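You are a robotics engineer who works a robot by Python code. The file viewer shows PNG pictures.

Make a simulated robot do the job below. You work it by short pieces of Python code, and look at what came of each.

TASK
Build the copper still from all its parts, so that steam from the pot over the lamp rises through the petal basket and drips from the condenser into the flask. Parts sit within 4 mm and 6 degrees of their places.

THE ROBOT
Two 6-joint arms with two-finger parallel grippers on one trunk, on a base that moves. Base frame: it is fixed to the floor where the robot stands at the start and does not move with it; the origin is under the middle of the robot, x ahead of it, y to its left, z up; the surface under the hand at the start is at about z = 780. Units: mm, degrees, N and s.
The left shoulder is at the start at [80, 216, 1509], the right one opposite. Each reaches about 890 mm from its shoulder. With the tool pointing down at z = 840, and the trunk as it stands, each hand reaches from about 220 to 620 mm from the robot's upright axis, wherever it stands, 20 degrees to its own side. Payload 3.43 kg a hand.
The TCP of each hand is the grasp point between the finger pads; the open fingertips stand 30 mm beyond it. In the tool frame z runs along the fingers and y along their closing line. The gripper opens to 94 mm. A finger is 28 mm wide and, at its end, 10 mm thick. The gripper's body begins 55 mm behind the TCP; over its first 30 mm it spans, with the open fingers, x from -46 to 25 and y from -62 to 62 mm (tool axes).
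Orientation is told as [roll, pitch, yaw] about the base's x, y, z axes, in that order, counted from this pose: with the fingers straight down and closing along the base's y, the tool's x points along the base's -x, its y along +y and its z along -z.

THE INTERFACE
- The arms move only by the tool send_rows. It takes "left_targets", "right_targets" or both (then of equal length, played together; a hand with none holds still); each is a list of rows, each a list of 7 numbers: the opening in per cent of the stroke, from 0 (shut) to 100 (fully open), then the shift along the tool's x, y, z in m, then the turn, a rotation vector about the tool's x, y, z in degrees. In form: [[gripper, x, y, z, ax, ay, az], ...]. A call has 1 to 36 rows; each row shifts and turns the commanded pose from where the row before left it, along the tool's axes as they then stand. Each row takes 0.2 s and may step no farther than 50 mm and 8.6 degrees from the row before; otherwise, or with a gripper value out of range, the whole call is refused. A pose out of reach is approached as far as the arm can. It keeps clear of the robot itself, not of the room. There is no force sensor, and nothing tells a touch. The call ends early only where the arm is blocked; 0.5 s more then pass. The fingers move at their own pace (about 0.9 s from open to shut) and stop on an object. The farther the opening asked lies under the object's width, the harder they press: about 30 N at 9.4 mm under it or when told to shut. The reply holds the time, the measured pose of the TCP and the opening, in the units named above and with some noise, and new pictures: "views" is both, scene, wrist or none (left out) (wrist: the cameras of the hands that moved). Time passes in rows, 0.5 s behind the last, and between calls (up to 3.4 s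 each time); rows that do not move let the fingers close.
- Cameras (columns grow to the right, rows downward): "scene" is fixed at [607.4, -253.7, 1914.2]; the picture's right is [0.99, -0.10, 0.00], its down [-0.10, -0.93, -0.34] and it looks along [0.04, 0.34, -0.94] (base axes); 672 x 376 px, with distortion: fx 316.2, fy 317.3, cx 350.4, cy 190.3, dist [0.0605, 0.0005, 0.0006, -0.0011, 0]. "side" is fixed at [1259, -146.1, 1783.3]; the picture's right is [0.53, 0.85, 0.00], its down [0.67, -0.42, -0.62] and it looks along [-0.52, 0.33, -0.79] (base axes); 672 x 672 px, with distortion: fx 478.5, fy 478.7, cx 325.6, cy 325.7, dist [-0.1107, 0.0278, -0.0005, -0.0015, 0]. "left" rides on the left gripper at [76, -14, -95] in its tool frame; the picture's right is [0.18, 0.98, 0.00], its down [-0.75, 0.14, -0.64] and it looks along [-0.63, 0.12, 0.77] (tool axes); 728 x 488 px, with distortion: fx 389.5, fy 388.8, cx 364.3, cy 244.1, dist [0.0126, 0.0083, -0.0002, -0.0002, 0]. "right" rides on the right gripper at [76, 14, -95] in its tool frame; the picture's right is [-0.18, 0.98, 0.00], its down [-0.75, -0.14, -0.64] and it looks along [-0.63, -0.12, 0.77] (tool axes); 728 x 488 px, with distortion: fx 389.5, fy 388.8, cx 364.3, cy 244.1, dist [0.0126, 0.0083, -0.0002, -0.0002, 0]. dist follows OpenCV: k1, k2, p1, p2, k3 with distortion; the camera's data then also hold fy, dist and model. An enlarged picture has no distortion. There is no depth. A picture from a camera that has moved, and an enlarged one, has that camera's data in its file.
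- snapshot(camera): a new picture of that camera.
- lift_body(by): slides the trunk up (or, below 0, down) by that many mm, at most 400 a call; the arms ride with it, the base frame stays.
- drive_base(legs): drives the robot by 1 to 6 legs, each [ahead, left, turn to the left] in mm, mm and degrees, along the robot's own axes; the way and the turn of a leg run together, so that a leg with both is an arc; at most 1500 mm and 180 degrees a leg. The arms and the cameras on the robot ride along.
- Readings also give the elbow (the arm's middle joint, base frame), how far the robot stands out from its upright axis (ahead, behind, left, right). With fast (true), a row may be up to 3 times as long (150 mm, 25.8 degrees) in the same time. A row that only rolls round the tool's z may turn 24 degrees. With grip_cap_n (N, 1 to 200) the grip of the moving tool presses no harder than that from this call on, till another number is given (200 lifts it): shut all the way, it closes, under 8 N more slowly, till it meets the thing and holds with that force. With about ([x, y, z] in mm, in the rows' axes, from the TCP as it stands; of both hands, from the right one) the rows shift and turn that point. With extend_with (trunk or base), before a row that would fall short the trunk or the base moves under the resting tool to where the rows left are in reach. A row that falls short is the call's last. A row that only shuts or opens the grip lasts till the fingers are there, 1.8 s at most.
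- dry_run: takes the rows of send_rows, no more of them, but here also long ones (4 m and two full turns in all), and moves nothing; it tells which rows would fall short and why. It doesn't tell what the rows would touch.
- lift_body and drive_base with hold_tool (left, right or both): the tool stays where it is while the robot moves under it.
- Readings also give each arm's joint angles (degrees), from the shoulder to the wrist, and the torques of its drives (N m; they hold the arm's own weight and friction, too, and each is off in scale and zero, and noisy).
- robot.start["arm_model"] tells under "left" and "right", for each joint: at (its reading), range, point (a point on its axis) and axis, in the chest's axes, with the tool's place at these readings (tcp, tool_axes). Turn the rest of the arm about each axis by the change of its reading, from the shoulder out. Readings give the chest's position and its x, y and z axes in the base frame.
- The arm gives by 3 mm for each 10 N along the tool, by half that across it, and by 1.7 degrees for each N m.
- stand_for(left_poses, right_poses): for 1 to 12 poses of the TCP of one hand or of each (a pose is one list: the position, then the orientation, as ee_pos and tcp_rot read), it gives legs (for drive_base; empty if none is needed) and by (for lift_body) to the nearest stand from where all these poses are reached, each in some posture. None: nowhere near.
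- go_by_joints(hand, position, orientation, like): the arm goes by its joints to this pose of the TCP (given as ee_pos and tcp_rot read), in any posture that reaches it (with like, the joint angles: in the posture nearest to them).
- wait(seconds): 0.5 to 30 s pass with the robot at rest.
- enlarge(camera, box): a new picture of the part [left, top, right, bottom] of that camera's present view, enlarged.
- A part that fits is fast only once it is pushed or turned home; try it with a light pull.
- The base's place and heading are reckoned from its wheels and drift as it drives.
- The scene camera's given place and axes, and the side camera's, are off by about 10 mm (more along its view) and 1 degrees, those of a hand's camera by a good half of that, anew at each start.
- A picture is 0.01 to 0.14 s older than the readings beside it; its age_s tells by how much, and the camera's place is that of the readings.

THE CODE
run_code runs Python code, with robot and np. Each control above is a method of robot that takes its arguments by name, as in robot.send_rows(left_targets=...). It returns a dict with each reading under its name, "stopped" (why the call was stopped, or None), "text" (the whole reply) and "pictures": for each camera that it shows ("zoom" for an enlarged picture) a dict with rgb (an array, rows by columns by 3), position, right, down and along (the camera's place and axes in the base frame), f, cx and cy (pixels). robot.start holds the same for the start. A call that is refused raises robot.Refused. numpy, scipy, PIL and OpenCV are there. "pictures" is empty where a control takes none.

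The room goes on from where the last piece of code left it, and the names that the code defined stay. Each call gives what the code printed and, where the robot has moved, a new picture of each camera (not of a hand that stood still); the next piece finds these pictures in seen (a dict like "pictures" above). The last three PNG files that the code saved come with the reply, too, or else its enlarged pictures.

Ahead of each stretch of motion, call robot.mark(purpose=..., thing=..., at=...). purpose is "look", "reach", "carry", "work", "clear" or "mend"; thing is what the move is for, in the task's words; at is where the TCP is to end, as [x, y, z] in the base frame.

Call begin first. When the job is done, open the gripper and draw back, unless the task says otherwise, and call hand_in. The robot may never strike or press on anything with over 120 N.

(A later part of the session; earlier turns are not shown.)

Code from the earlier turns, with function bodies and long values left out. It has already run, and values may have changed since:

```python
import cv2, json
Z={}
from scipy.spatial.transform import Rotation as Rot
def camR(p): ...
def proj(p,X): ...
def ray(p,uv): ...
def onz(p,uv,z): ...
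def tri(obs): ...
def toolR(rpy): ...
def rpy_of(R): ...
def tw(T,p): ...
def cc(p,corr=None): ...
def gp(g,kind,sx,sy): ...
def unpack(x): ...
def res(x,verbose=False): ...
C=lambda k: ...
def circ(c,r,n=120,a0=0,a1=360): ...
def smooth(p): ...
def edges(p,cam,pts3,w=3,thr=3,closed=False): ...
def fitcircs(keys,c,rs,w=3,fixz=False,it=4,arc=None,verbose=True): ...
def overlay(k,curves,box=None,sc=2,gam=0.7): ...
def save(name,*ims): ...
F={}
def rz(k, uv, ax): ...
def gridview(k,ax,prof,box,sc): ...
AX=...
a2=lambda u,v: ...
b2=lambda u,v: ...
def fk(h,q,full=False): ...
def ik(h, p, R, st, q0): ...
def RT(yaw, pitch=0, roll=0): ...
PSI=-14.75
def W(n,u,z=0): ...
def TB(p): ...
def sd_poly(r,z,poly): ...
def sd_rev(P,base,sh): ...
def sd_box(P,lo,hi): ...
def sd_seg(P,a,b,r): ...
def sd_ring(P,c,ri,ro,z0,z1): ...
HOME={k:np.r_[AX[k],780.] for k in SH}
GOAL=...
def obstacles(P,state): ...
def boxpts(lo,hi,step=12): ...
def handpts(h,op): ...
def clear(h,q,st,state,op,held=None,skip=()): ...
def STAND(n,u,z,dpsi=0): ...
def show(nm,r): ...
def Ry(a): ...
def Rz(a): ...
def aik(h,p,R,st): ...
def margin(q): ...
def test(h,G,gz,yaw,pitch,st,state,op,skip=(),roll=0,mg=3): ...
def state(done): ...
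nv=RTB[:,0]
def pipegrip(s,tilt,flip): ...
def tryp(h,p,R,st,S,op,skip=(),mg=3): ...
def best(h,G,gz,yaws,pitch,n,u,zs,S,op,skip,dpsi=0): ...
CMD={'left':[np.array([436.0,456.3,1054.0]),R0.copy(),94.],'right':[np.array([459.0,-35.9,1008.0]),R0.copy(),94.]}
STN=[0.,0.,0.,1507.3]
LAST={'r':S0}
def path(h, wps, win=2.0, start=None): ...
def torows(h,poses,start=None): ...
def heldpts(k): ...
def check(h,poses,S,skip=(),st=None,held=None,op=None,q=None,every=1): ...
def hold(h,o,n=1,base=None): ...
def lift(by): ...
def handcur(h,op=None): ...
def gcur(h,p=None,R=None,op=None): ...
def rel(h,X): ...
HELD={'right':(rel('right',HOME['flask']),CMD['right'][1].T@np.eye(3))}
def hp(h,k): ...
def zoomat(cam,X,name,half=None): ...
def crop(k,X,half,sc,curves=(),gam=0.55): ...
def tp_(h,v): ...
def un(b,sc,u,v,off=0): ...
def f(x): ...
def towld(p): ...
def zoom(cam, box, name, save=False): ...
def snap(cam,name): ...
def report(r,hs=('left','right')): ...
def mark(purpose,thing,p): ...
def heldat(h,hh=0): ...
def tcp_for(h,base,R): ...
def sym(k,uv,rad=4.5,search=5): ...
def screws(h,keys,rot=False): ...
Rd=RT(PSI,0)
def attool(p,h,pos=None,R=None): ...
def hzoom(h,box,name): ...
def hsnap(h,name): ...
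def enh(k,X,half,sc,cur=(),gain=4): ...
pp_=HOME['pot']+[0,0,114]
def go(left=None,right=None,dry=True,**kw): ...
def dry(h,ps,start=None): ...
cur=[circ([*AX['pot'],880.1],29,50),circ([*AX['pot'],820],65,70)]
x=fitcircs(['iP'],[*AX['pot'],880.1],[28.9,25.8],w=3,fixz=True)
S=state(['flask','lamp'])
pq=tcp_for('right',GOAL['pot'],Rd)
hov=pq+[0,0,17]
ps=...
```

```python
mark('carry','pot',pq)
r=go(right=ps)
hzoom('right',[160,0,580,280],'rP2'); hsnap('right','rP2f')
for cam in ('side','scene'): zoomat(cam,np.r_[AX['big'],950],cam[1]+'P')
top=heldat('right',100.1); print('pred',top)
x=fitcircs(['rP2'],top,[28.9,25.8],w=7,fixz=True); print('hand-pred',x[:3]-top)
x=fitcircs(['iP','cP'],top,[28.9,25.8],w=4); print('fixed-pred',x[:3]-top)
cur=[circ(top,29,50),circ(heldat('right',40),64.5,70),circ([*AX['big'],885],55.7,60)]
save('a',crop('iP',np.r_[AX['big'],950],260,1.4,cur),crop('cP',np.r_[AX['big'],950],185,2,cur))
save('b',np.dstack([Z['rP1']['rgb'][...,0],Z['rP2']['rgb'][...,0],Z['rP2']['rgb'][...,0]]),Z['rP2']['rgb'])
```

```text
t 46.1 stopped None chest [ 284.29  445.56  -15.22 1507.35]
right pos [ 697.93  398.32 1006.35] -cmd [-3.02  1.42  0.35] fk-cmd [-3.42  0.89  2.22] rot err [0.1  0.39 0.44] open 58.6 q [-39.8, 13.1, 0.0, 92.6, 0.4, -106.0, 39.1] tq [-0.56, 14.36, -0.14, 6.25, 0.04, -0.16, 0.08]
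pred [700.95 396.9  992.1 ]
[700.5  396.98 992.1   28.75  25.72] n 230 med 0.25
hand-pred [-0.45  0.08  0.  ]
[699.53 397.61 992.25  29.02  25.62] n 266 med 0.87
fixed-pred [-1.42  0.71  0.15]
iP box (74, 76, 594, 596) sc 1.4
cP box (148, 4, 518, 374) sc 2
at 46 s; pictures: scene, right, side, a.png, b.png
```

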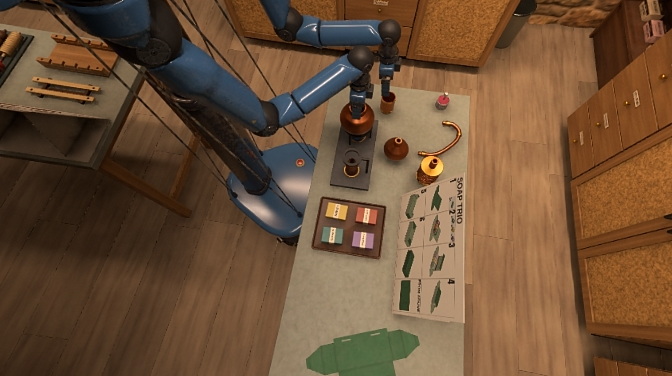

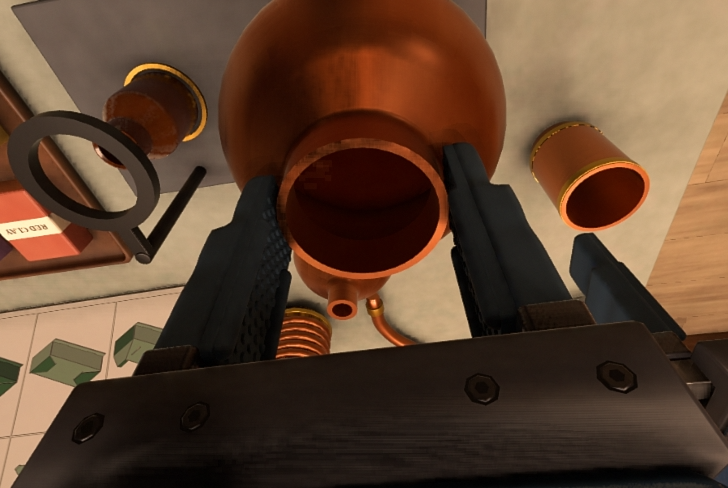

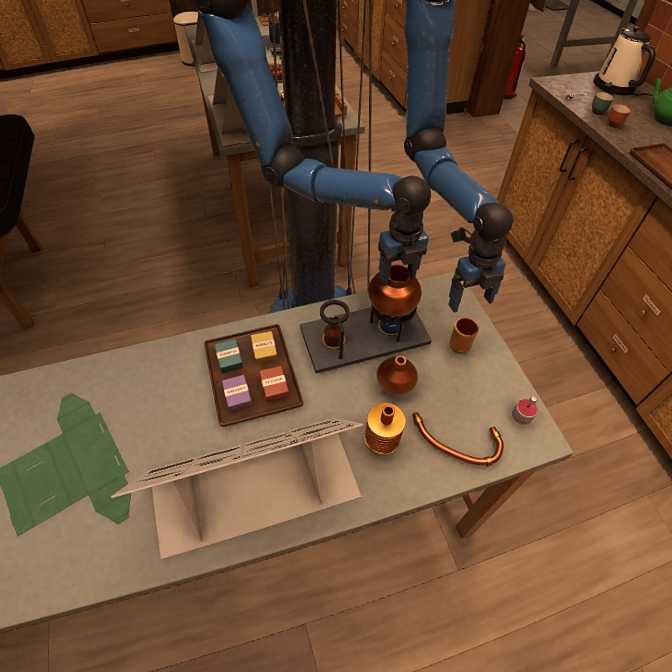

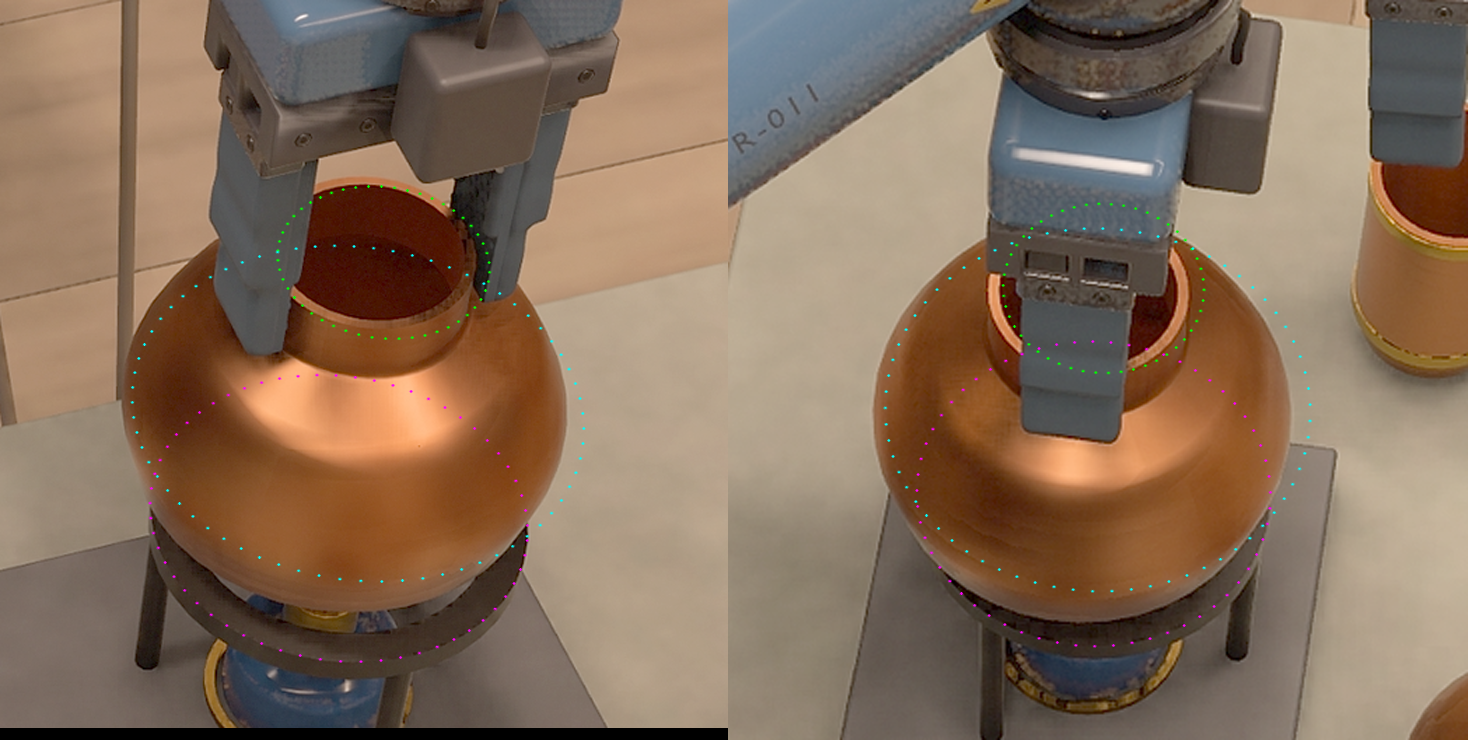

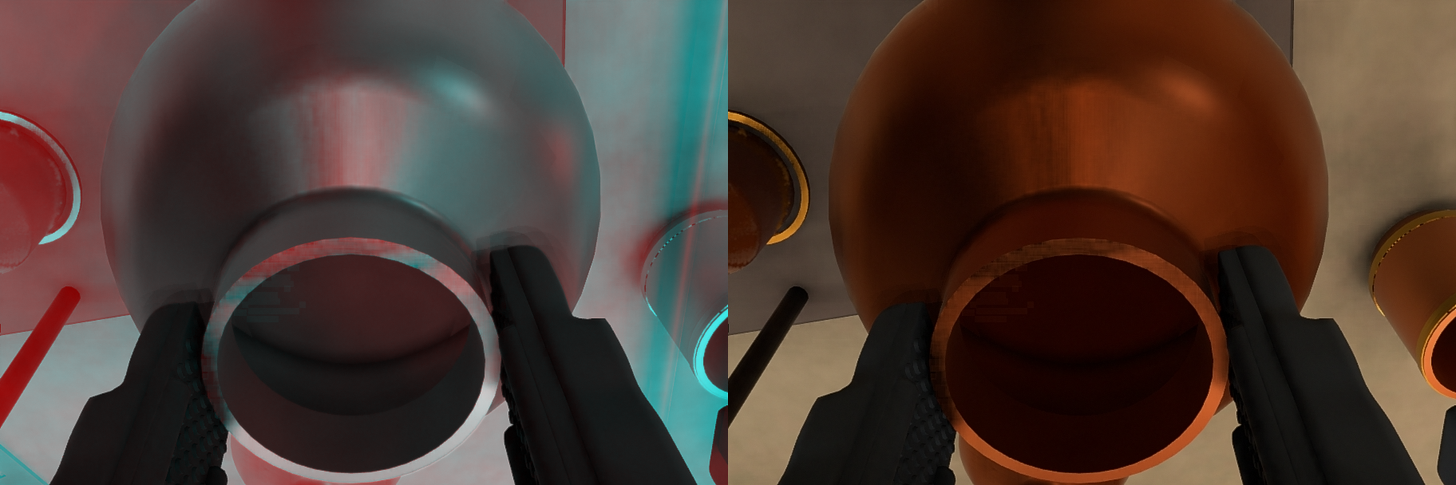

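```python
x=fitcircs(['iP','cP'],top+[-5,0,0],[28.9,25.8],w=3,arc={('cP',0):(-60,20),('cP',1):(-60,20)}); print('fixed-pred',x[:3]-top)
x=fitcircs(['iP','cP'],top+[-5,0,0],[28.9,25.8],w=2); print('fixed-pred',x[:3]-top)
# belly silhouette as an ellipsoid-like stack of circles: compare with the pot on the table
def silh(k,base,prof,n=160):
    cam=C(k); P=np.vstack([circ(np.array(base)+[0,0,z],r_,n) for z,r_ in prof]); uv=proj(cam,P)
    hull=cv2.convexHull(uv.astype(np.float32),returnPoints=False).ravel(); return P[hull]
prof=[(z,np.interp(z,[16,28,40,52,62],[60,63.5,64.5,62,56])) for z in range(16,63,2)]
b=x[:3]-[0,0,100.1]
save('a',crop('iP',np.r_[AX['big'],950],200,1.8,[circ(x[:3],29,50),silh('iP',b,prof)]),crop('cP',np.r_[AX['big'],950],150,2.4,[circ(x[:3],29,50),silh('cP',b,prof)]))
save('b',crop('s2',HOME['pot']+[0,0,50],140,2.5,[silh('s2',HOME['pot'],prof)]),crop('c8',HOME['pot']+[0,0,50],100,3.5,[silh('c8',HOME['pot'],prof)]))
```

```text
[696.36 395.84 992.51  28.96  25.88] n 419 med 0.25
fixed-pred [-4.59 -1.06  0.41]
[696.43 395.83 992.56  28.92  25.84] n 323 med 0.24
fixed-pred [-4.52 -1.07  0.46]
iP box (134, 136, 534, 536) sc 1.8
cP box (183, 39, 483, 339) sc 2.4
s2 box (308, 172, 588, 452) sc 2.5
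c8 box (192, 5, 392, 205) sc 3.5
at 46 s; pictures: a.png, b.png
```

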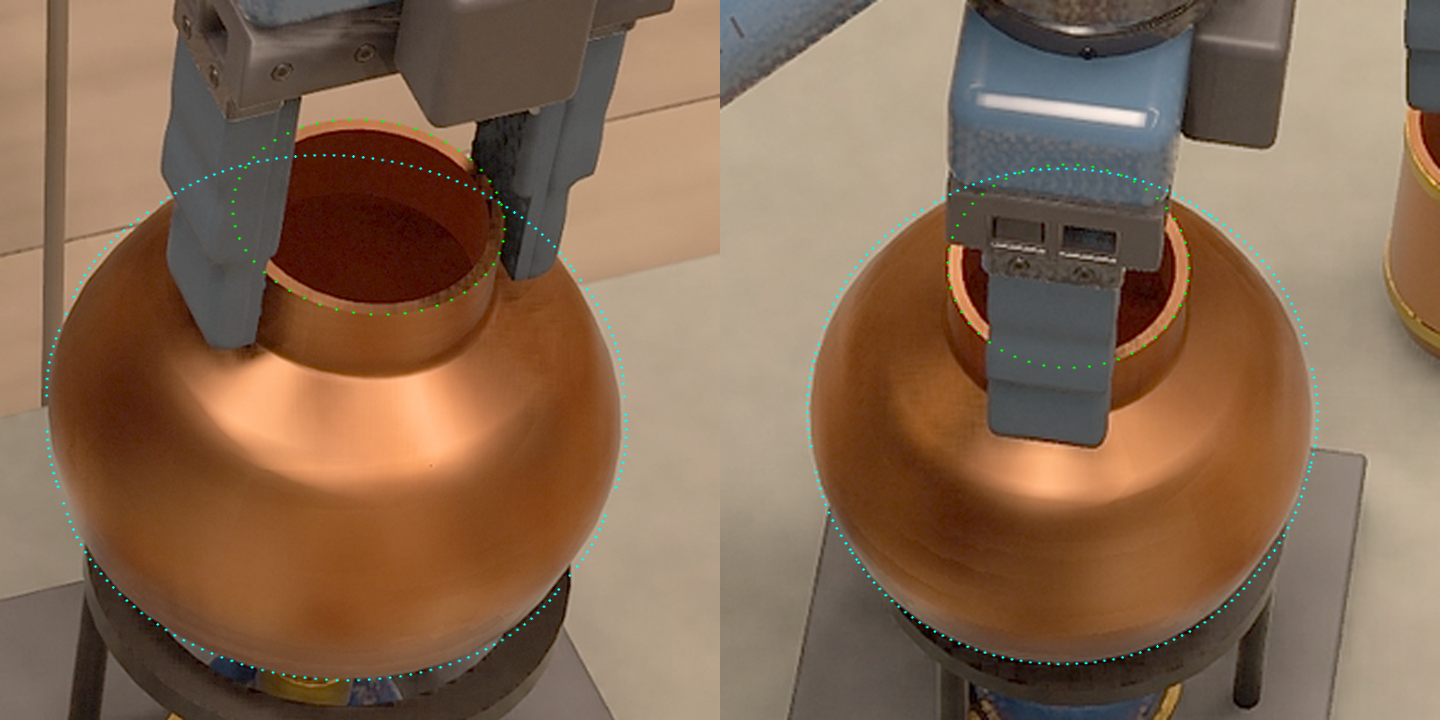

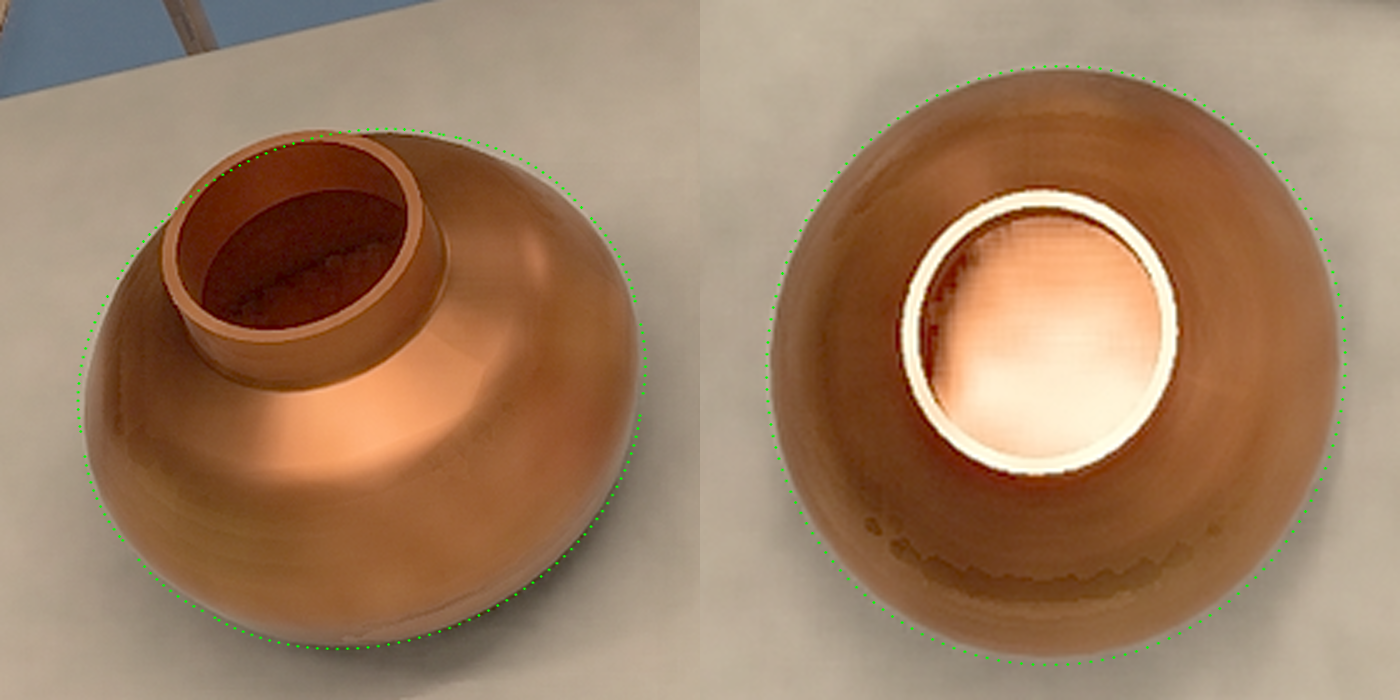

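```python
CMD['right'][0]=CMD['right'][0]+[-4.65,-1.06,0.43]; CMD['right'][1]=Rot.from_rotvec([0.15,0.33,0.47],degrees=True).as_matrix()@CMD['right'][1]
HELD['right']=(rel('right',np.array([696.3,395.84,992.53-100.1])),CMD['right'][1].T@np.eye(3))
Rq=CMD['right'][1]; pq=tcp_for('right',GOAL['pot'],Rq)
mark('carry','pot',pq)
r=go(right=path('right',[(pq+[0,0,13.5],None,None,4),(pq+[0,0,7],None,None,4),(pq+[0,0,-0.5],None,None,4)],win=1))
for cam in ('side','scene'): zoomat(cam,np.r_[AX['big'],950],cam[1]+'P')
top=heldat('right',100.1); print('pred',top)
x=fitcircs(['iP','cP'],top,[28.9,25.8],w=3); print('fixed-pred',x[:3]-top)
hzoom('right',[160,0,580,280],'rP3'); y=fitcircs(['rP3'],top,[28.9,25.8],w=7,fixz=True); print('hand-pred',y[:3]-top)
b=x[:3]-[0,0,100.1]
save('a',crop('iP',np.r_[AX['big'],930],200,1.8,[circ(x[:3],29,50),silh('iP',b,prof)]),crop('cP',np.r_[AX['big'],930],150,2.4,[circ(x[:3],29,50),silh('cP',b,prof)]))
```

```text
t 47.5 stopped None chest [ 284.38  445.66  -15.22 1507.35]
right pos [702.22 398.64 989.35] -cmd [1.27 1.74 0.85] fk-cmd [1.28 2.26 2.25] rot err [-0.05  0.06 -0.03] open 58.6 q [-39.7, 13.5, 0.0, 88.9, 0.4, -102.7, 38.9] tq [-0.46, 13.85, 0.2, 6.45, 0.05, -0.01, 0.01]
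pred [700.95 396.9  974.6 ]
[701.03 397.12 975.44  28.93  25.83] n 332 med 0.25
fixed-pred [0.08 0.22 0.84]
[700.39 397.02 974.6   28.69  25.65] n 232 med 0.25
hand-pred [-0.56  0.12  0.  ]
iP box (128, 170, 528, 570) sc 1.8
cP box (182, 58, 482, 358) sc 2.4
at 48 s; pictures: scene, right, side, a.png
```

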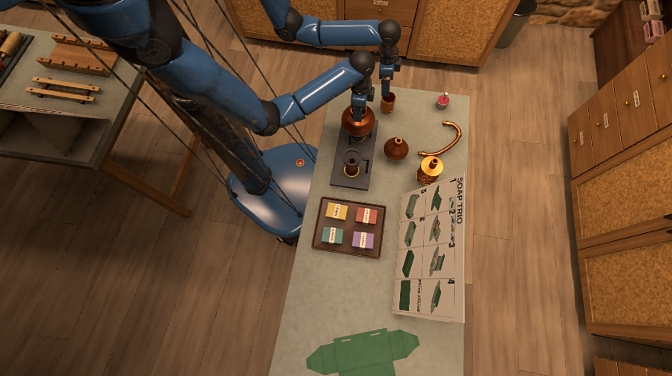

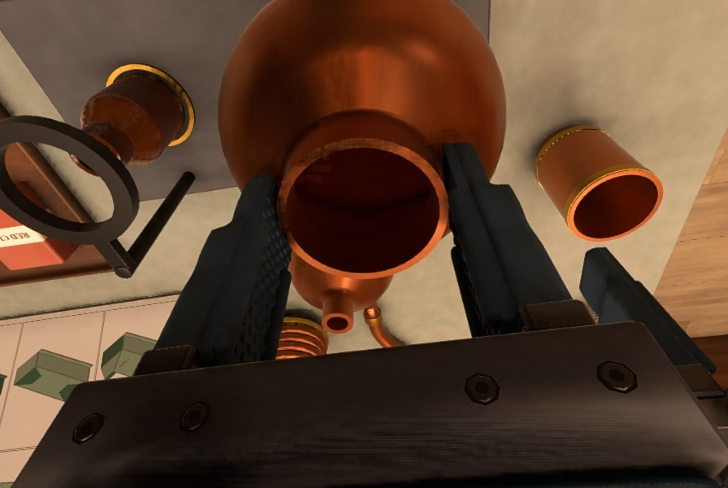

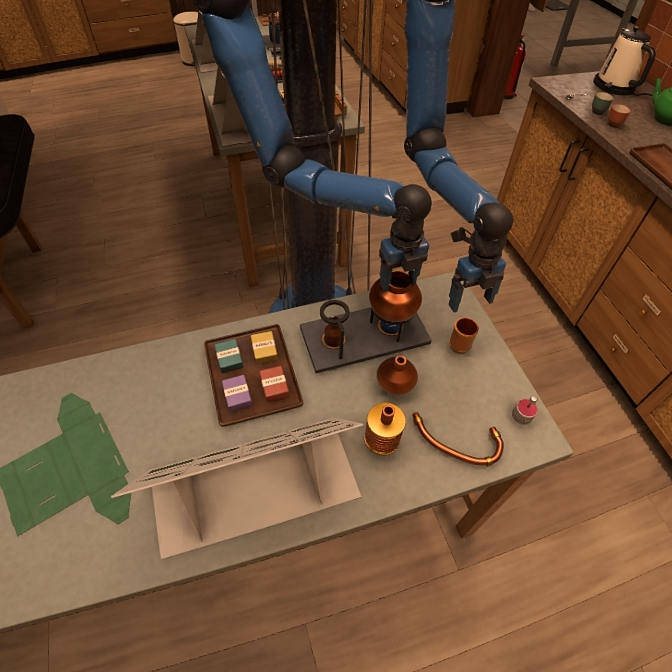

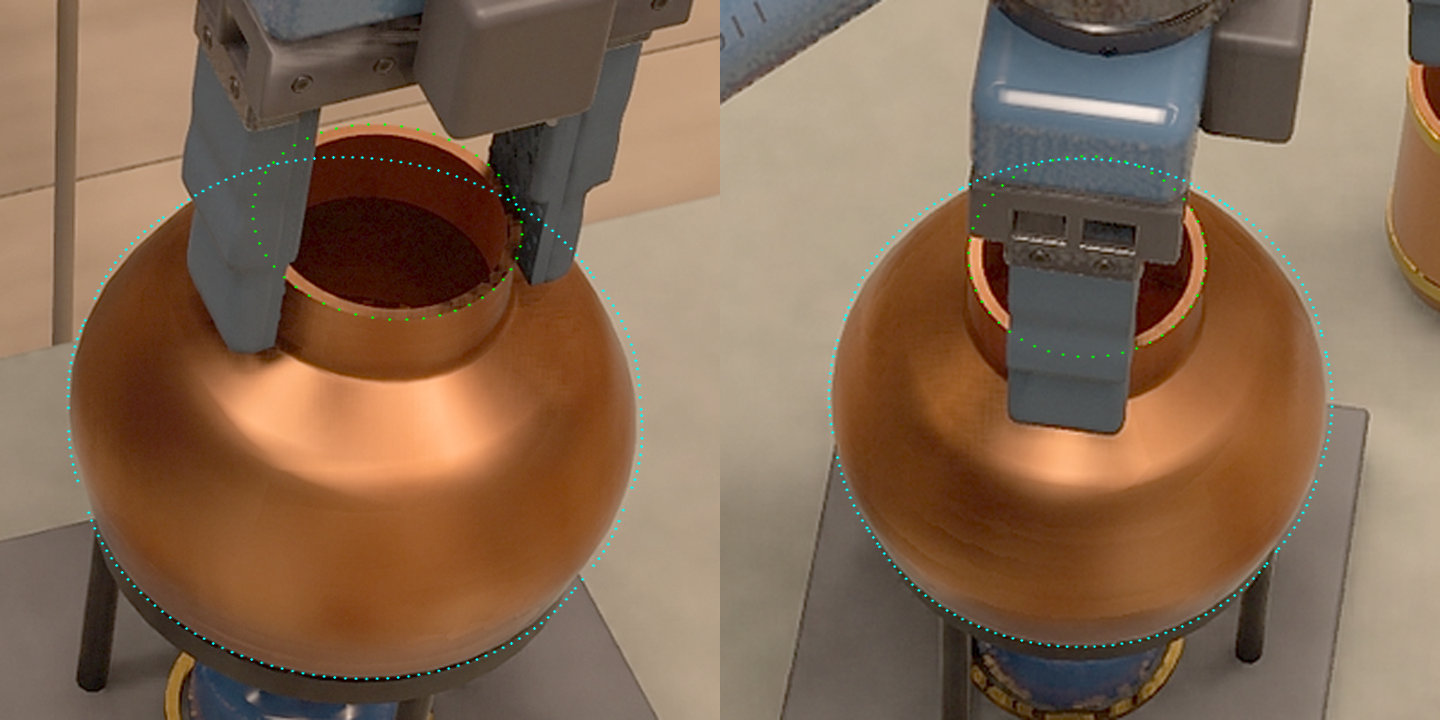

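```python
GOAL['pot']=np.r_[AX['big'],875.3]
S=state(['flask','lamp','pot'])
parkR=W(275,-465,1075)
o=hold('right',80,1)
ps=path('right',[(pq+[0,0,38],None,84,22),(W(200,-370,1060),RT(PSI+20,14),80,38),(parkR,RT(PSI+50,28),66,38)],start=o[-1])
check('right',ps,S,every=2)
for z in (1400,1380,1360):
    st=STN[:3]+[z]
    show('basket',test('left',HOME['basket']+[0,0,76],23,0,20,st,S,40,['basket']))
    show('basket up',test('left',HOME['basket']+[0,0,76+95],23,0,20,st,S,40,['basket']))
    show('col hover',test('left',HOME['col']+[0,0,76+95],23,0,20,st,S,20,['basket']))
    show('col grip',test('left',HOME['col']+[0,0,60],12,0,20,st,S,80,['col']))
for pitch in (20,25): show('col put',test('left',GOAL['col']+[0,0,60+40],12,0,pitch,STN,S,80,['col']))
mark('clear','pot',parkR)
r=go(right=o+ps)
for cam in ('side','scene'): zoomat(cam,np.r_[AX['big'],950],cam[1]+'P')
x=fitcircs(['iP','cP'],[*AX['big'],975.4],[28.9,25.8],w=3); POTTOP=x[:3]
b=x[:3]-[0,0,100.1]
save('a',crop('iP',np.r_[AX['big'],930],200,1.8,[circ(x[:3],29,50),silh('iP',b,prof)]),crop('cP',np.r_[AX['big'],930],150,2.4,[circ(x[:3],29,50),silh('cP',b,prof)]))
```

```text
0 [ 146. -277.  994.] [-40, 13, 90, 0, -103, 39] mg12 dq1 [(10.5, 'fing', 'pot'), (78.9, 'fing', 'bigring')] 
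2 [ 151. -286. 1026.] [-38, 13, 96, 0, -108, 35] mg7 dq4 [(21.1, 'fing', 'pot'), (99.8, 'fing', 'smallring')] 
4 [ 180. -335. 1047.] [-32, 9, 105, -2, -106, 18] mg9 dq10 [(40.9, 'fing', 'pot'), (103.1, 'fing', 'smallring')] 
6 [ 211. -384. 1062.] [-23, 7, 110, 1, -100, -2] mg15 dq10 [(72.0, 'fing', 'pot'), (114.9, 'fing', 'legs')] 
8 [ 243. -425. 1069.] [-12, 7, 109, 10, -96, -22] mg19 dq10 [(118.7, 'fing', 'pot'), (125.7, 'fing', 'legs')] 
10 [ 271. -460. 1074.] [-4, 10, 105, 19, -95, -40] mg20 dq7 [(130.0, 'fing', 'legs'), (139.3, 'fing', 'smallring')] 
11 [ 275. -465. 1075.] [-2, 10, 104, 21, -95, -43] mg20 dq3 [(131.9, 'fing', 'legs'), (141.8, 'fing', 'smallring')] 
basket ([6, 45, 34, 2, -59, -6], [(64.6, 'fing', 'table'), (68.9, 'body', 'basket')])
basket up ([6, 41, 58, 2, -79, -5], [(153.6, 'fing', 'pipe'), (158.5, 'body', 'basket')])
col hover ([0, 4, 116, 0, -99, 0], [(75.6, 'fing', 'col'), (94.2, 'body', 'pot')])
col grip ([0, 1, 97, 0, -78, 0], [(32.7, 'fing', 'plate'), (35.0, 'body', 'col')])
basket ([6, 43, 42, 2, -64, -6], [(64.6, 'fing', 'table'), (68.9, 'body', 'basket')])
basket up ([6, 41, 61, 2, -83, -5], [(153.6, 'fing', 'pipe'), (158.5, 'body', 'basket')])
col hover ([0, 5, 118, 0, -103, 0], [(75.6, 'fing', 'col'), (94.2, 'body', 'pot')])
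col grip ([0, 1, 101, 0, -81, 0], [(32.7, 'fing', 'plate'), (35.0, 'body', 'col')])
basket ([6, 42, 47, 2, -69, -5], [(64.6, 'fing', 'table'), (68.9, 'body', 'basket')])
basket up ([6, 42, 64, 2, -86, -5], [(153.6, 'fing', 'pipe'), (158.5, 'body', 'basket')])
col hover ([0, 7, 120, 0, -107, 0], [(75.6, 'fing', 'col'), (94.2, 'body', 'pot')])
col grip ([0, 1, 104, 0, -85, 0], [(32.7, 'fing', 'plate'), (35.0, 'body', 'col')])
col put ([-31, -5, 123, -10, -101, 27], [(63.1, 'fing', 'pot'), (141.1, 'fing', 'smallring')])
col put ([-32, -8, 125, -13, -96, 29], [(62.5, 'fing', 'pot'), (140.6, 'fing', 'smallring')])
t 51.0 stopped None chest [ 283.98  445.76  -15.22 1507.35]
right pos [ 777.9   183.41 1076.85] -cmd [0.2  1.34 1.85] fk-cmd [0.56 1.34 2.41] rot err [-0.03 -0.27 -0.06] open 65.4 q [-2.6, 10.2, 0.0, 104.8, 20.4, -94.7, -42.5] tq [-0.35, 11.3, 0.05, 5.93, 0.23, 0.53, 0.06]
[700.15 397.07 972.55  28.91  25.74] n 481 med 0.24
iP box (128, 170, 528, 570) sc 1.8
cP box (182, 58, 482, 358) sc 2.4
at 51 s; pictures: scene, right, side, a.png
```

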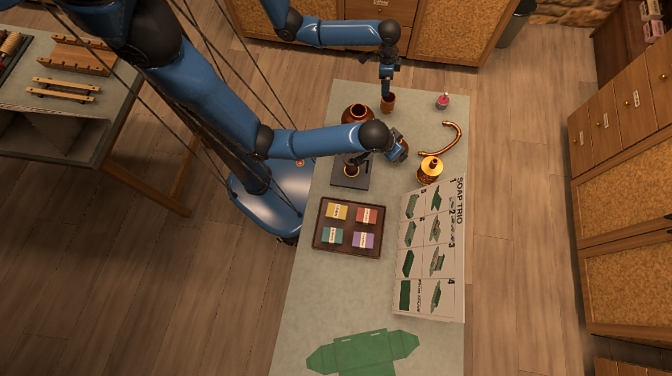

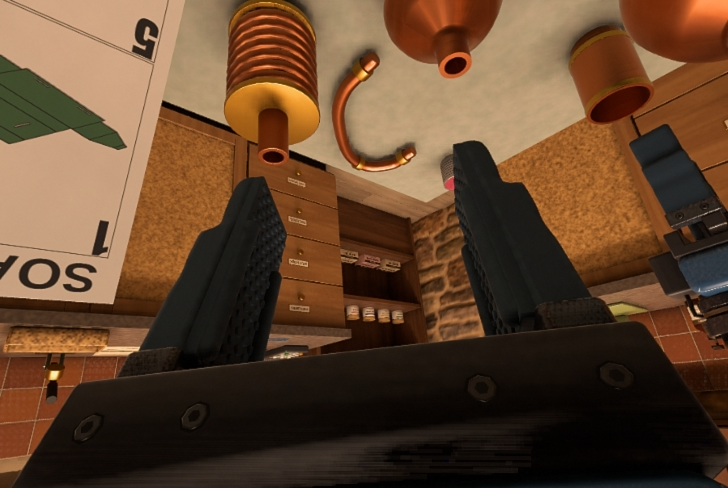

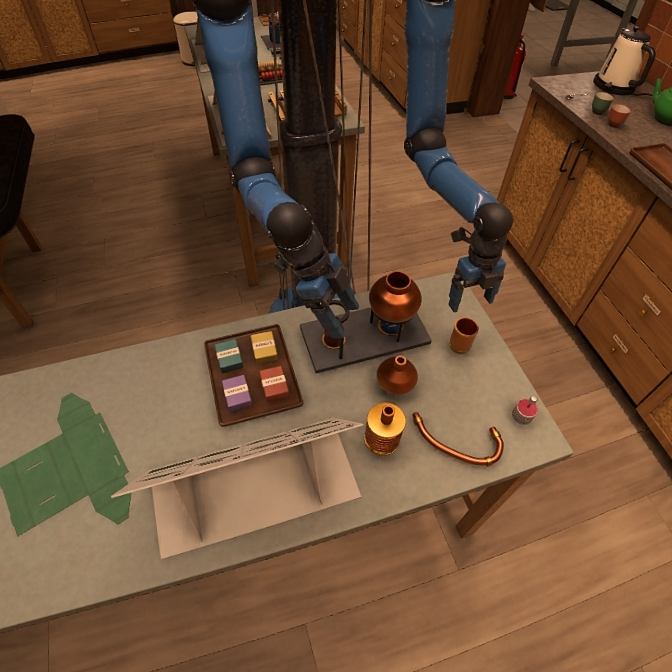

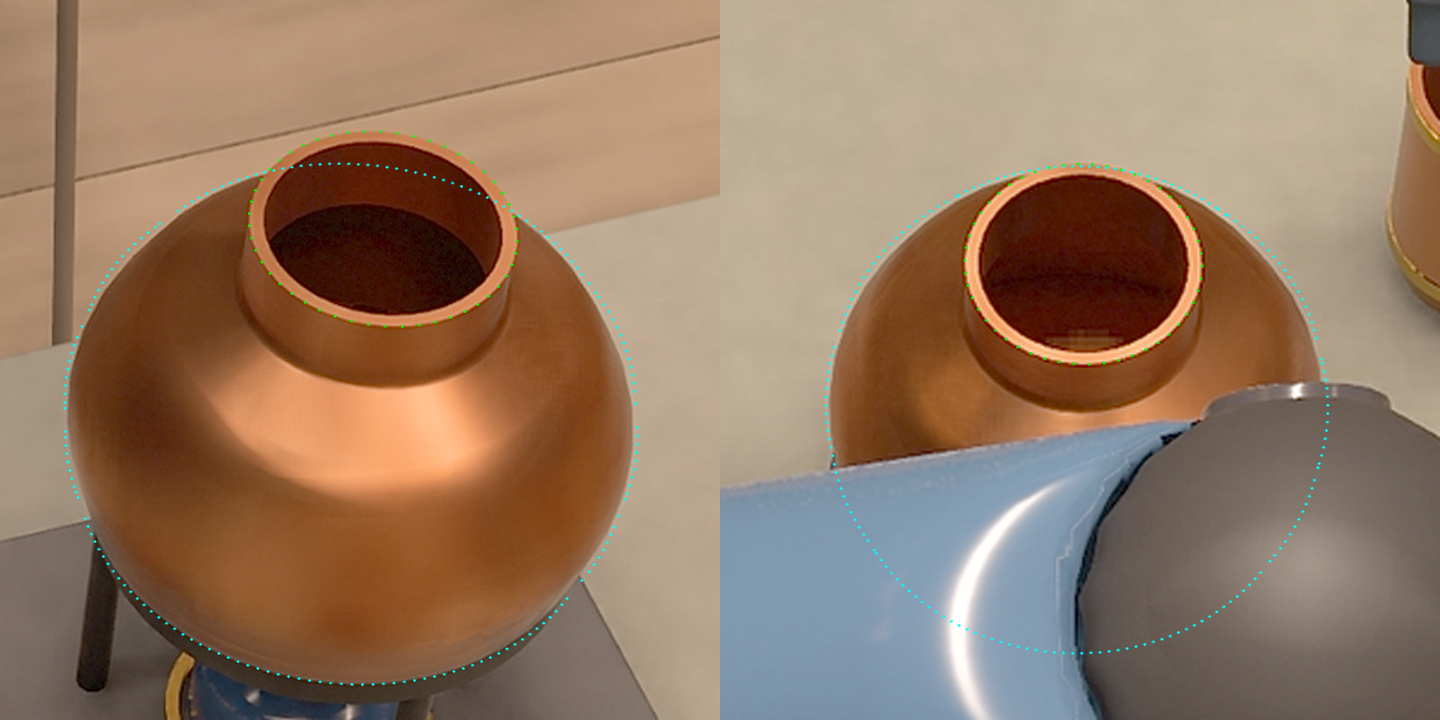

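```python
GOAL['pot']=POTTOP-[0,0,100.1]; S=state(['flask','lamp','pot'])
F['knob']=fitcircs(['s6','c6'],[1070.2,515.1,862.5],[7.5],w=3); F['brim']=fitcircs(['s6','c6'],[1070.2,515.1,820.5],[23.6],w=2)
Rb=RT(PSI,20); pb=HOME['basket']+[0,0,76]-26*Rb[:,2]; pre=pb-40*Rb[:,2]
ps=path('left',[(pre+[0,0,110],Rb,42,38)])
check('left',ps,S,every=2)
print(clear('right',np.array(LAST['r']['right_joint angles']),STN[:3]+[STN[3]-110],S,66)[:3])
mark('reach','petal basket',pb)
r=go(left=ps); r=lift(-110)
def haim(h,X,hw,name):
    u,v=proj(attool(dict(Z[h+'0']),h),X)[0]; hh=hw*488/728; u=np.clip(u,hw,728-hw); v=np.clip(v,hh,488-hh)
    return hzoom(h,[int(u-hw),int(v-hh),int(u+hw),int(v+hh)],name)
haim('left',HOME['basket']+[0,0,55],130,'lB')
for cam in ('side','scene'): zoomat(cam,tp_('left',[0,0,10]),cam[1]+'B')
cur=[circ([*AX['basket'],862.8],8,30),circ([*AX['basket'],820.3],23.6,50),circ([*AX['basket'],780],23.6,50)]
save('a',crop('iB',tp_('left',[0,0,10]),280,1.3,cur+[gcur('left')]),overlay('lB',cur,None,1))
```

```text
[1070.15  515.73  862.59    6.65] n 241 med 0.24
[1070.19  516.1   816.9    23.34] n 216 med 0.49
0 [ 236. -120.  965.] [1, 8, 92, 0, -94, 0] mg21 dq1 [(70.8, 'fing', 'pot'), (70.9, 'fing', 'col')] 
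2 [ 292. -107.  981.] [2, 15, 85, 0, -90, -2] mg25 dq4 [(85.9, 'fing', 'col'), (125.6, 'fing', 'pot')] 
4 [ 355.  -91. 1000.] [4, 23, 75, 1, -85, -3] mg30 dq5 [(126.5, 'fing', 'col'), (142.5, 'fing', 'basket')] 
6 [ 419.  -76. 1019.] [5, 33, 63, 1, -77, -5] mg38 dq7 [(133.2, 'fing', 'basket'), (185.1, 'fing', 'col')] 
8 [ 450.  -68. 1028.] [6, 38, 54, 2, -72, -6] mg43 dq2 [(134.4, 'fing', 'basket'), (207.3, 'fing', 'pipe')] 
[(41.0, 'fing', 'legs'), (64.0, 'fing', 'smallring'), (99.6, 'fing', 'sheet')]
t 53.8 stopped None chest [ 284.08  445.76  -15.22 1507.35]
left pos [1048.71  522.87 1028.45] -cmd [0.34 2.02 0.43] fk-cmd [ 0.03  1.52 -0.11] rot err [ 0.16 -0.14 -0.2 ] open 41.6 q [5.9, 37.9, 0.0, 54.5, 2.0, -72.5, -6.0] tq [-0.93, 25.16, 0.97, 9.11, -0.15, 0.5, 0.01]
t 55.7 stopped None chest [ 284.48  445.66  -15.22 1399.35]
left pos [1049.91  522.87  917.95] -cmd [ 1.54  2.02 -0.07] fk-cmd [ 0.56  2.57 -0.65] rot err [ 0.16 -0.14 -0.2 ] open 41.8 q [6.0, 37.9, 0.0, 54.0, 2.0, -72.0, -6.0] tq [-0.48, 24.86, 1.0, 9.04, 0.02, 0.47, -0.05]
right pos [777.4  183.11 966.05] -cmd [-0.3   1.04  1.05] fk-cmd [0.15 1.22 0.63] rot err [-0.17 -0.37 -0.25] open 65.4 q [-2.6, 9.9, 0.0, 104.5, 20.3, -94.2, -42.6] tq [-0.15, 11.33, -0.06, 5.21, 0.35, 0.47, -0.03]
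iB box (44, 47, 604, 607) sc 1.3
at 56 s; pictures: scene, right, left, side, a.png
```

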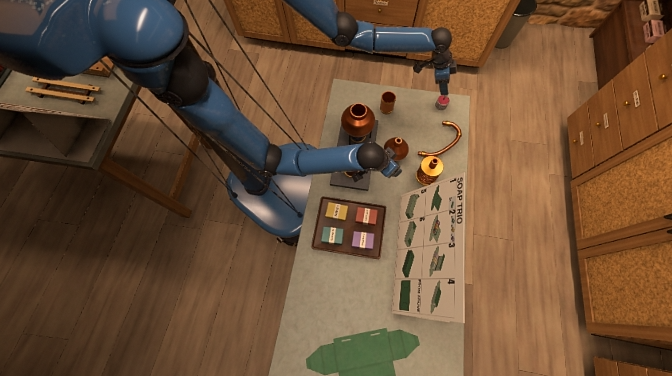

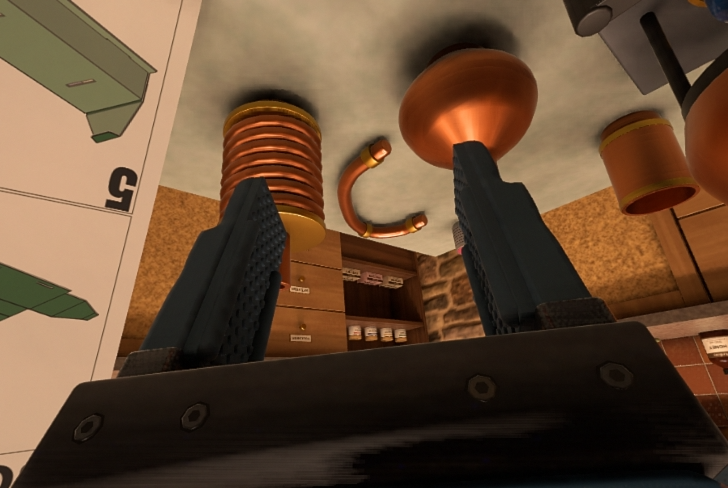

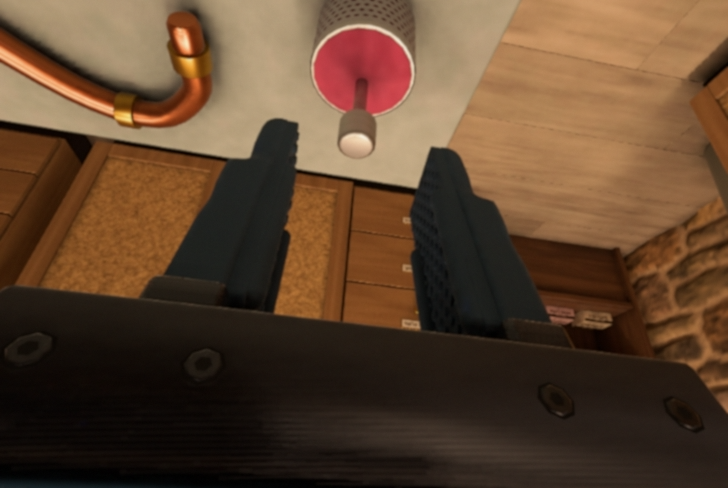

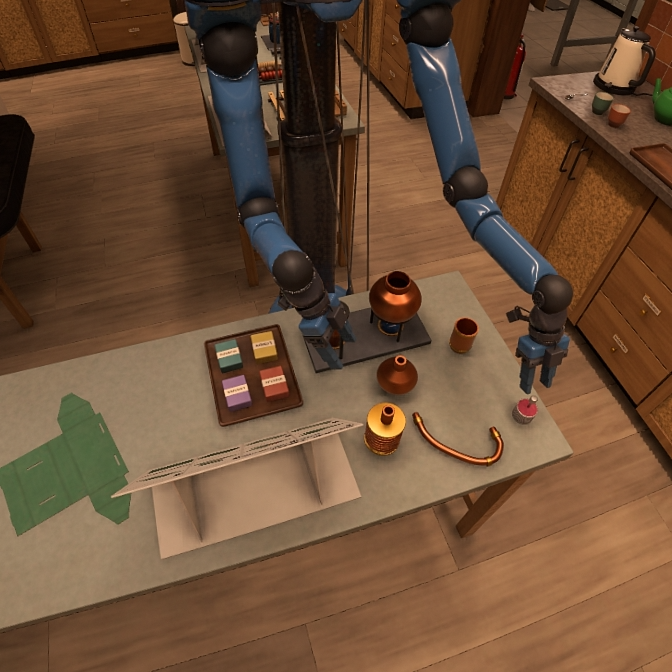

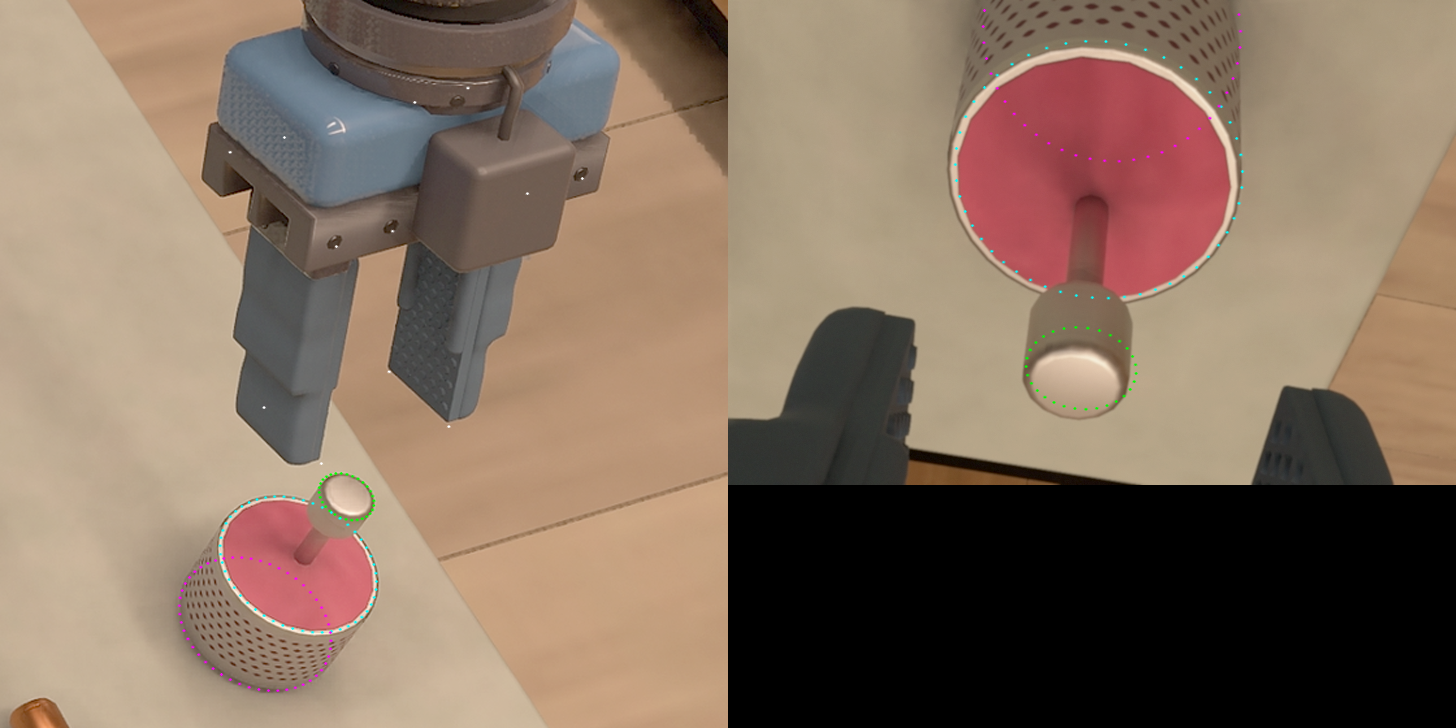

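```python
x=fitcircs(['lB'],[AX['basket'][0]+1.2,AX['basket'][1]-0.5,820.3],[23.9,22.6],w=3,fixz=True); d=x[:2]-AX['basket']; print('seen-true',d)
assert np.linalg.norm(d)<3
CMD['left'][0]=CMD['left'][0]-np.r_[d,0]
mark('reach','petal basket',pb)
ps=path('left',[(pb,None,38,15)])
r=go(left=ps+hold('left',0,1,ps[-1]))
haim('left',HOME['basket']+[0,0,55],130,'lB1')
zoomat('side',tp_('left',[0,0,40]),'iB')
x=fitcircs(['lB1'],[*AX['basket'],820.3],[23.9,22.6],w=5,fixz=True); print('seen-true',x[:2]-AX['basket'])
save('a',crop('iB',tp_('left',[0,0,40]),180,2,cur),overlay('lB1',cur,None,1))
HELD['left']=(rel('left',HOME['basket']),CMD['left'][1].T@np.eye(3))
S=state(['flask','lamp','pot']); S.pop('basket')
pq=tcp_for('left',HOME['col']+[0,0,16],Rb); hov=pq+[0,0,68+8]
ps=path('left',[(pb+[0,0,30],None,None,20),(W(385,-88,pb[2]+100),None,None,34),(hov+20*nv+[0,0,16],None,None,32),(hov,None,None,14)])
check('left',ps,S,held=hp('left','basket'),op=16,every=2)
```

```text
[1071.31  514.17  820.3    23.71   22.47] n 219 med 0.26
seen-true [ 1.11 -0.93]
t 57.5 stopped None chest [ 284.89  445.56  -15.22 1399.35]
left pos [1064.03  519.24  880.05] -cmd [ 2.43  1.88 -0.39] fk-cmd [ 2.38  1.63 -0.9 ] rot err [ 0.09 -0.02 -0.13] open 14.2 q [5.8, 44.5, 0.0, 34.9, 2.1, -59.5, -6.3] tq [-0.65, 27.34, 0.79, 8.64, 0.02, 0.5, -0.02]
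[1071.45  514.81  820.3    23.87   23.87] n 195 med 0.26
seen-true [ 1.25 -0.29]
iB box (146, 146, 506, 506) sc 2
0 [464. -68. 886.] [6, 43, 39, 2, -62, -6] mg37 dq4 [(72.6, 'fing', 'table'), (88.9, 'fing', 'pipe')] (5.1, 'table')
2 [451. -72. 920.] [5, 38, 55, 2, -73, -5] mg42 dq10 [(107.2, 'fing', 'table'), (115.0, 'fing', 'pipe')] (39.7, 'table')
4 [405. -83. 962.] [5, 29, 77, 1, -86, -4] mg29 dq11 [(143.7, 'fing', 'col'), (149.5, 'fing', 'table')] (82.0, 'table')
6 [350. -97. 983.] [3, 21, 94, 1, -95, -3] mg20 dq8 [(111.8, 'fing', 'col'), (149.1, 'cam', 'pot')] (65.2, 'col')
8 [ 291. -113.  986.] [1, 12, 107, 0, -100, -1] mg15 dq6 [(90.2, 'fing', 'col'), (122.4, 'cam', 'pot')] (22.0, 'col')
10 [ 248. -122.  981.] [0, 6, 115, 0, -101, 0] mg14 dq3 [(83.8, 'fing', 'col'), (103.9, 'body', 'pot')] (16.4, 'col')
12 [ 238. -122.  972.] [0, 4, 116, 0, -100, 0] mg15 dq1 [(75.5, 'fing', 'col'), (95.4, 'body', 'pot')] (8.0, 'col')
at 58 s; pictures: scene, left, side, a.png
```

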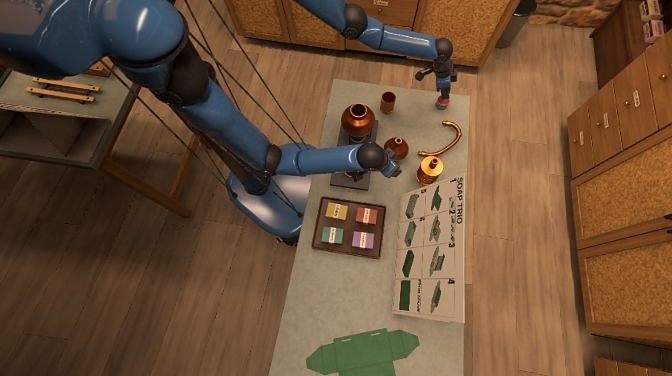

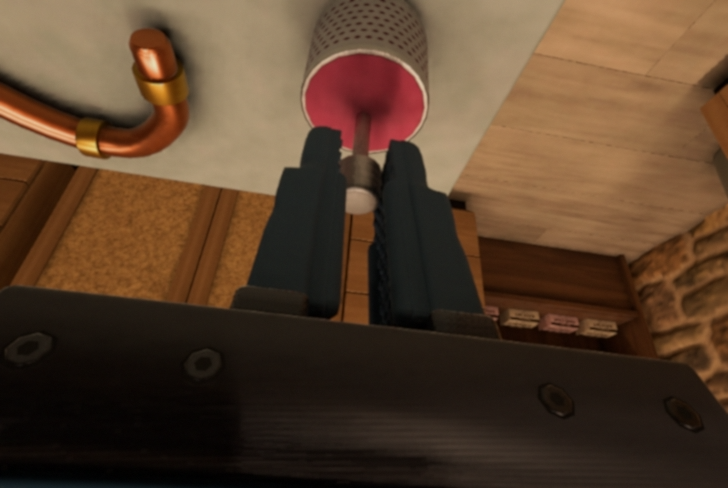

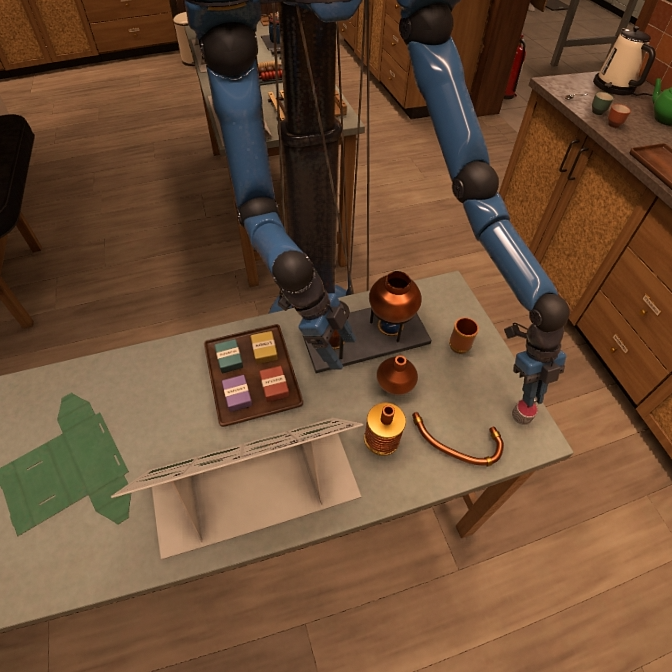

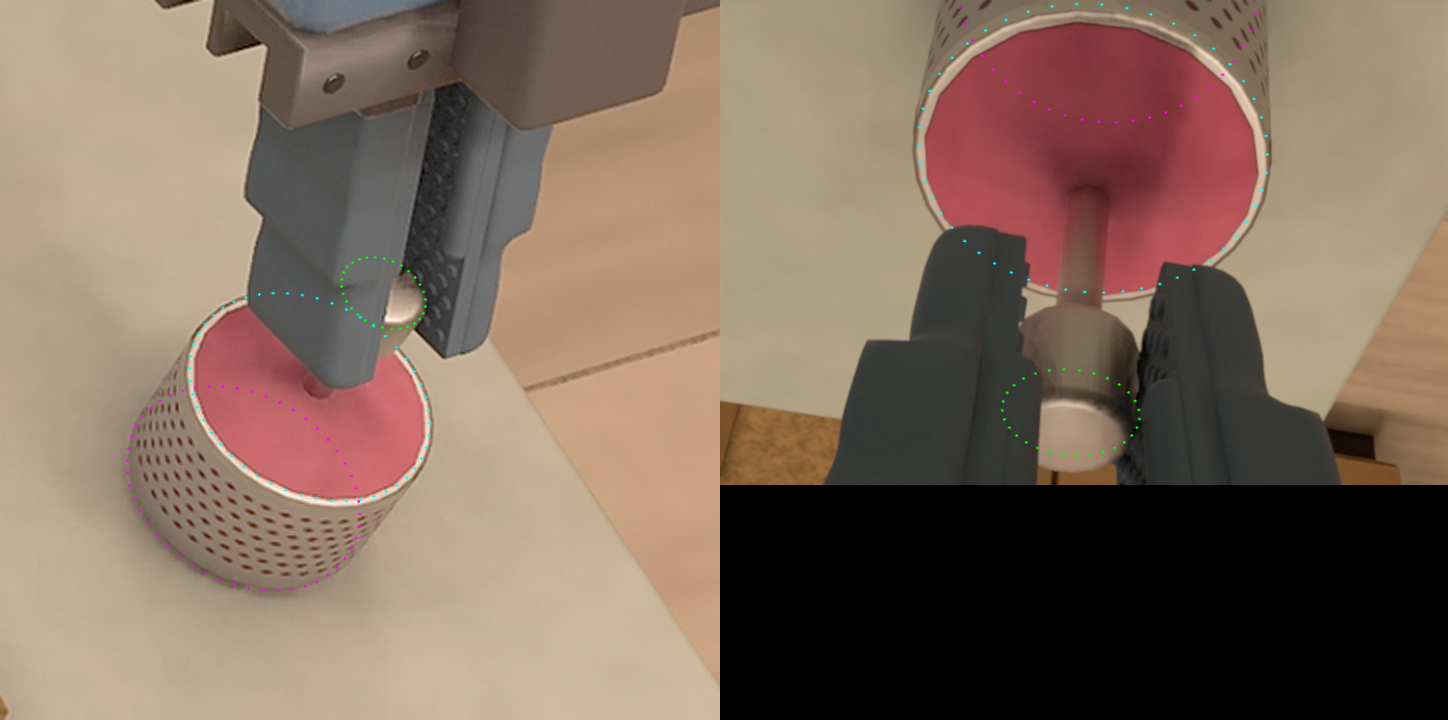

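```python
mark('carry','petal basket',pq)
r=go(left=ps)
haim('left',HOME['col']+[0,0,105],150,'lB2')
for cam in ('side','scene'): zoomat(cam,HOME['col']+[0,0,120],cam[1]+'B')
rim=heldat('left',40.3); print('pred',rim)
x=fitcircs(['lB2'],rim+[1.2,-.3,0],[23.9],w=5,fixz=True); print('hand-pred',x[:2]-rim[:2])
y=fitcircs(['iB','cB'],rim,[24,22.5],w=2.5); print('fixed-pred',y[:3]-rim)
c=fitcircs(['iB','cB'],[*AX['col'],863.8],[28.9,25.8],w=2); print('col',c[:2]-AX['col'])
cur=[circ(rim,24,50),circ(heldat('left',0),24,50),circ([*AX['col'],863.8],25.8,50)]
save('a',crop('iB',HOME['col']+[0,0,115],150,2.4,cur),crop('cB',HOME['col']+[0,0,115],110,3.2,cur))
save('b',overlay('lB2',cur,None,1.5))
```

```text
t 60.5 stopped None chest [ 284.79  445.46  -15.22 1399.35]
left pos [830.59 525.38 972.05] -cmd [ 1.68  2.49 -0.39] fk-cmd [ 2.74  1.84 -0.38] rot err [ 0.09 -0.02 -0.13] open 14.2 q [0.6, 4.1, 0.0, 115.4, 0.0, -99.6, -0.3] tq [-0.4, 12.81, 0.58, 9.36, 0.06, 0.49, -0.15]
pred [837.52 520.63 912.3 ]
[838.82 520.32 912.3   23.86] n 97 med 0.26
hand-pred [ 1.3  -0.31]
[839.34 520.18 912.39  22.76  22.76] n 345 med 0.24
fixed-pred [ 1.83 -0.45  0.09]
[837.61 520.59 863.58  29.25  25.73] n 367 med 0.49
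col [ 0.09 -0.04]
iB box (179, 195, 479, 495) sc 2.4
cB box (223, 82, 443, 302) sc 3.2
at 61 s; pictures: scene, left, side, a.png, b.png
```

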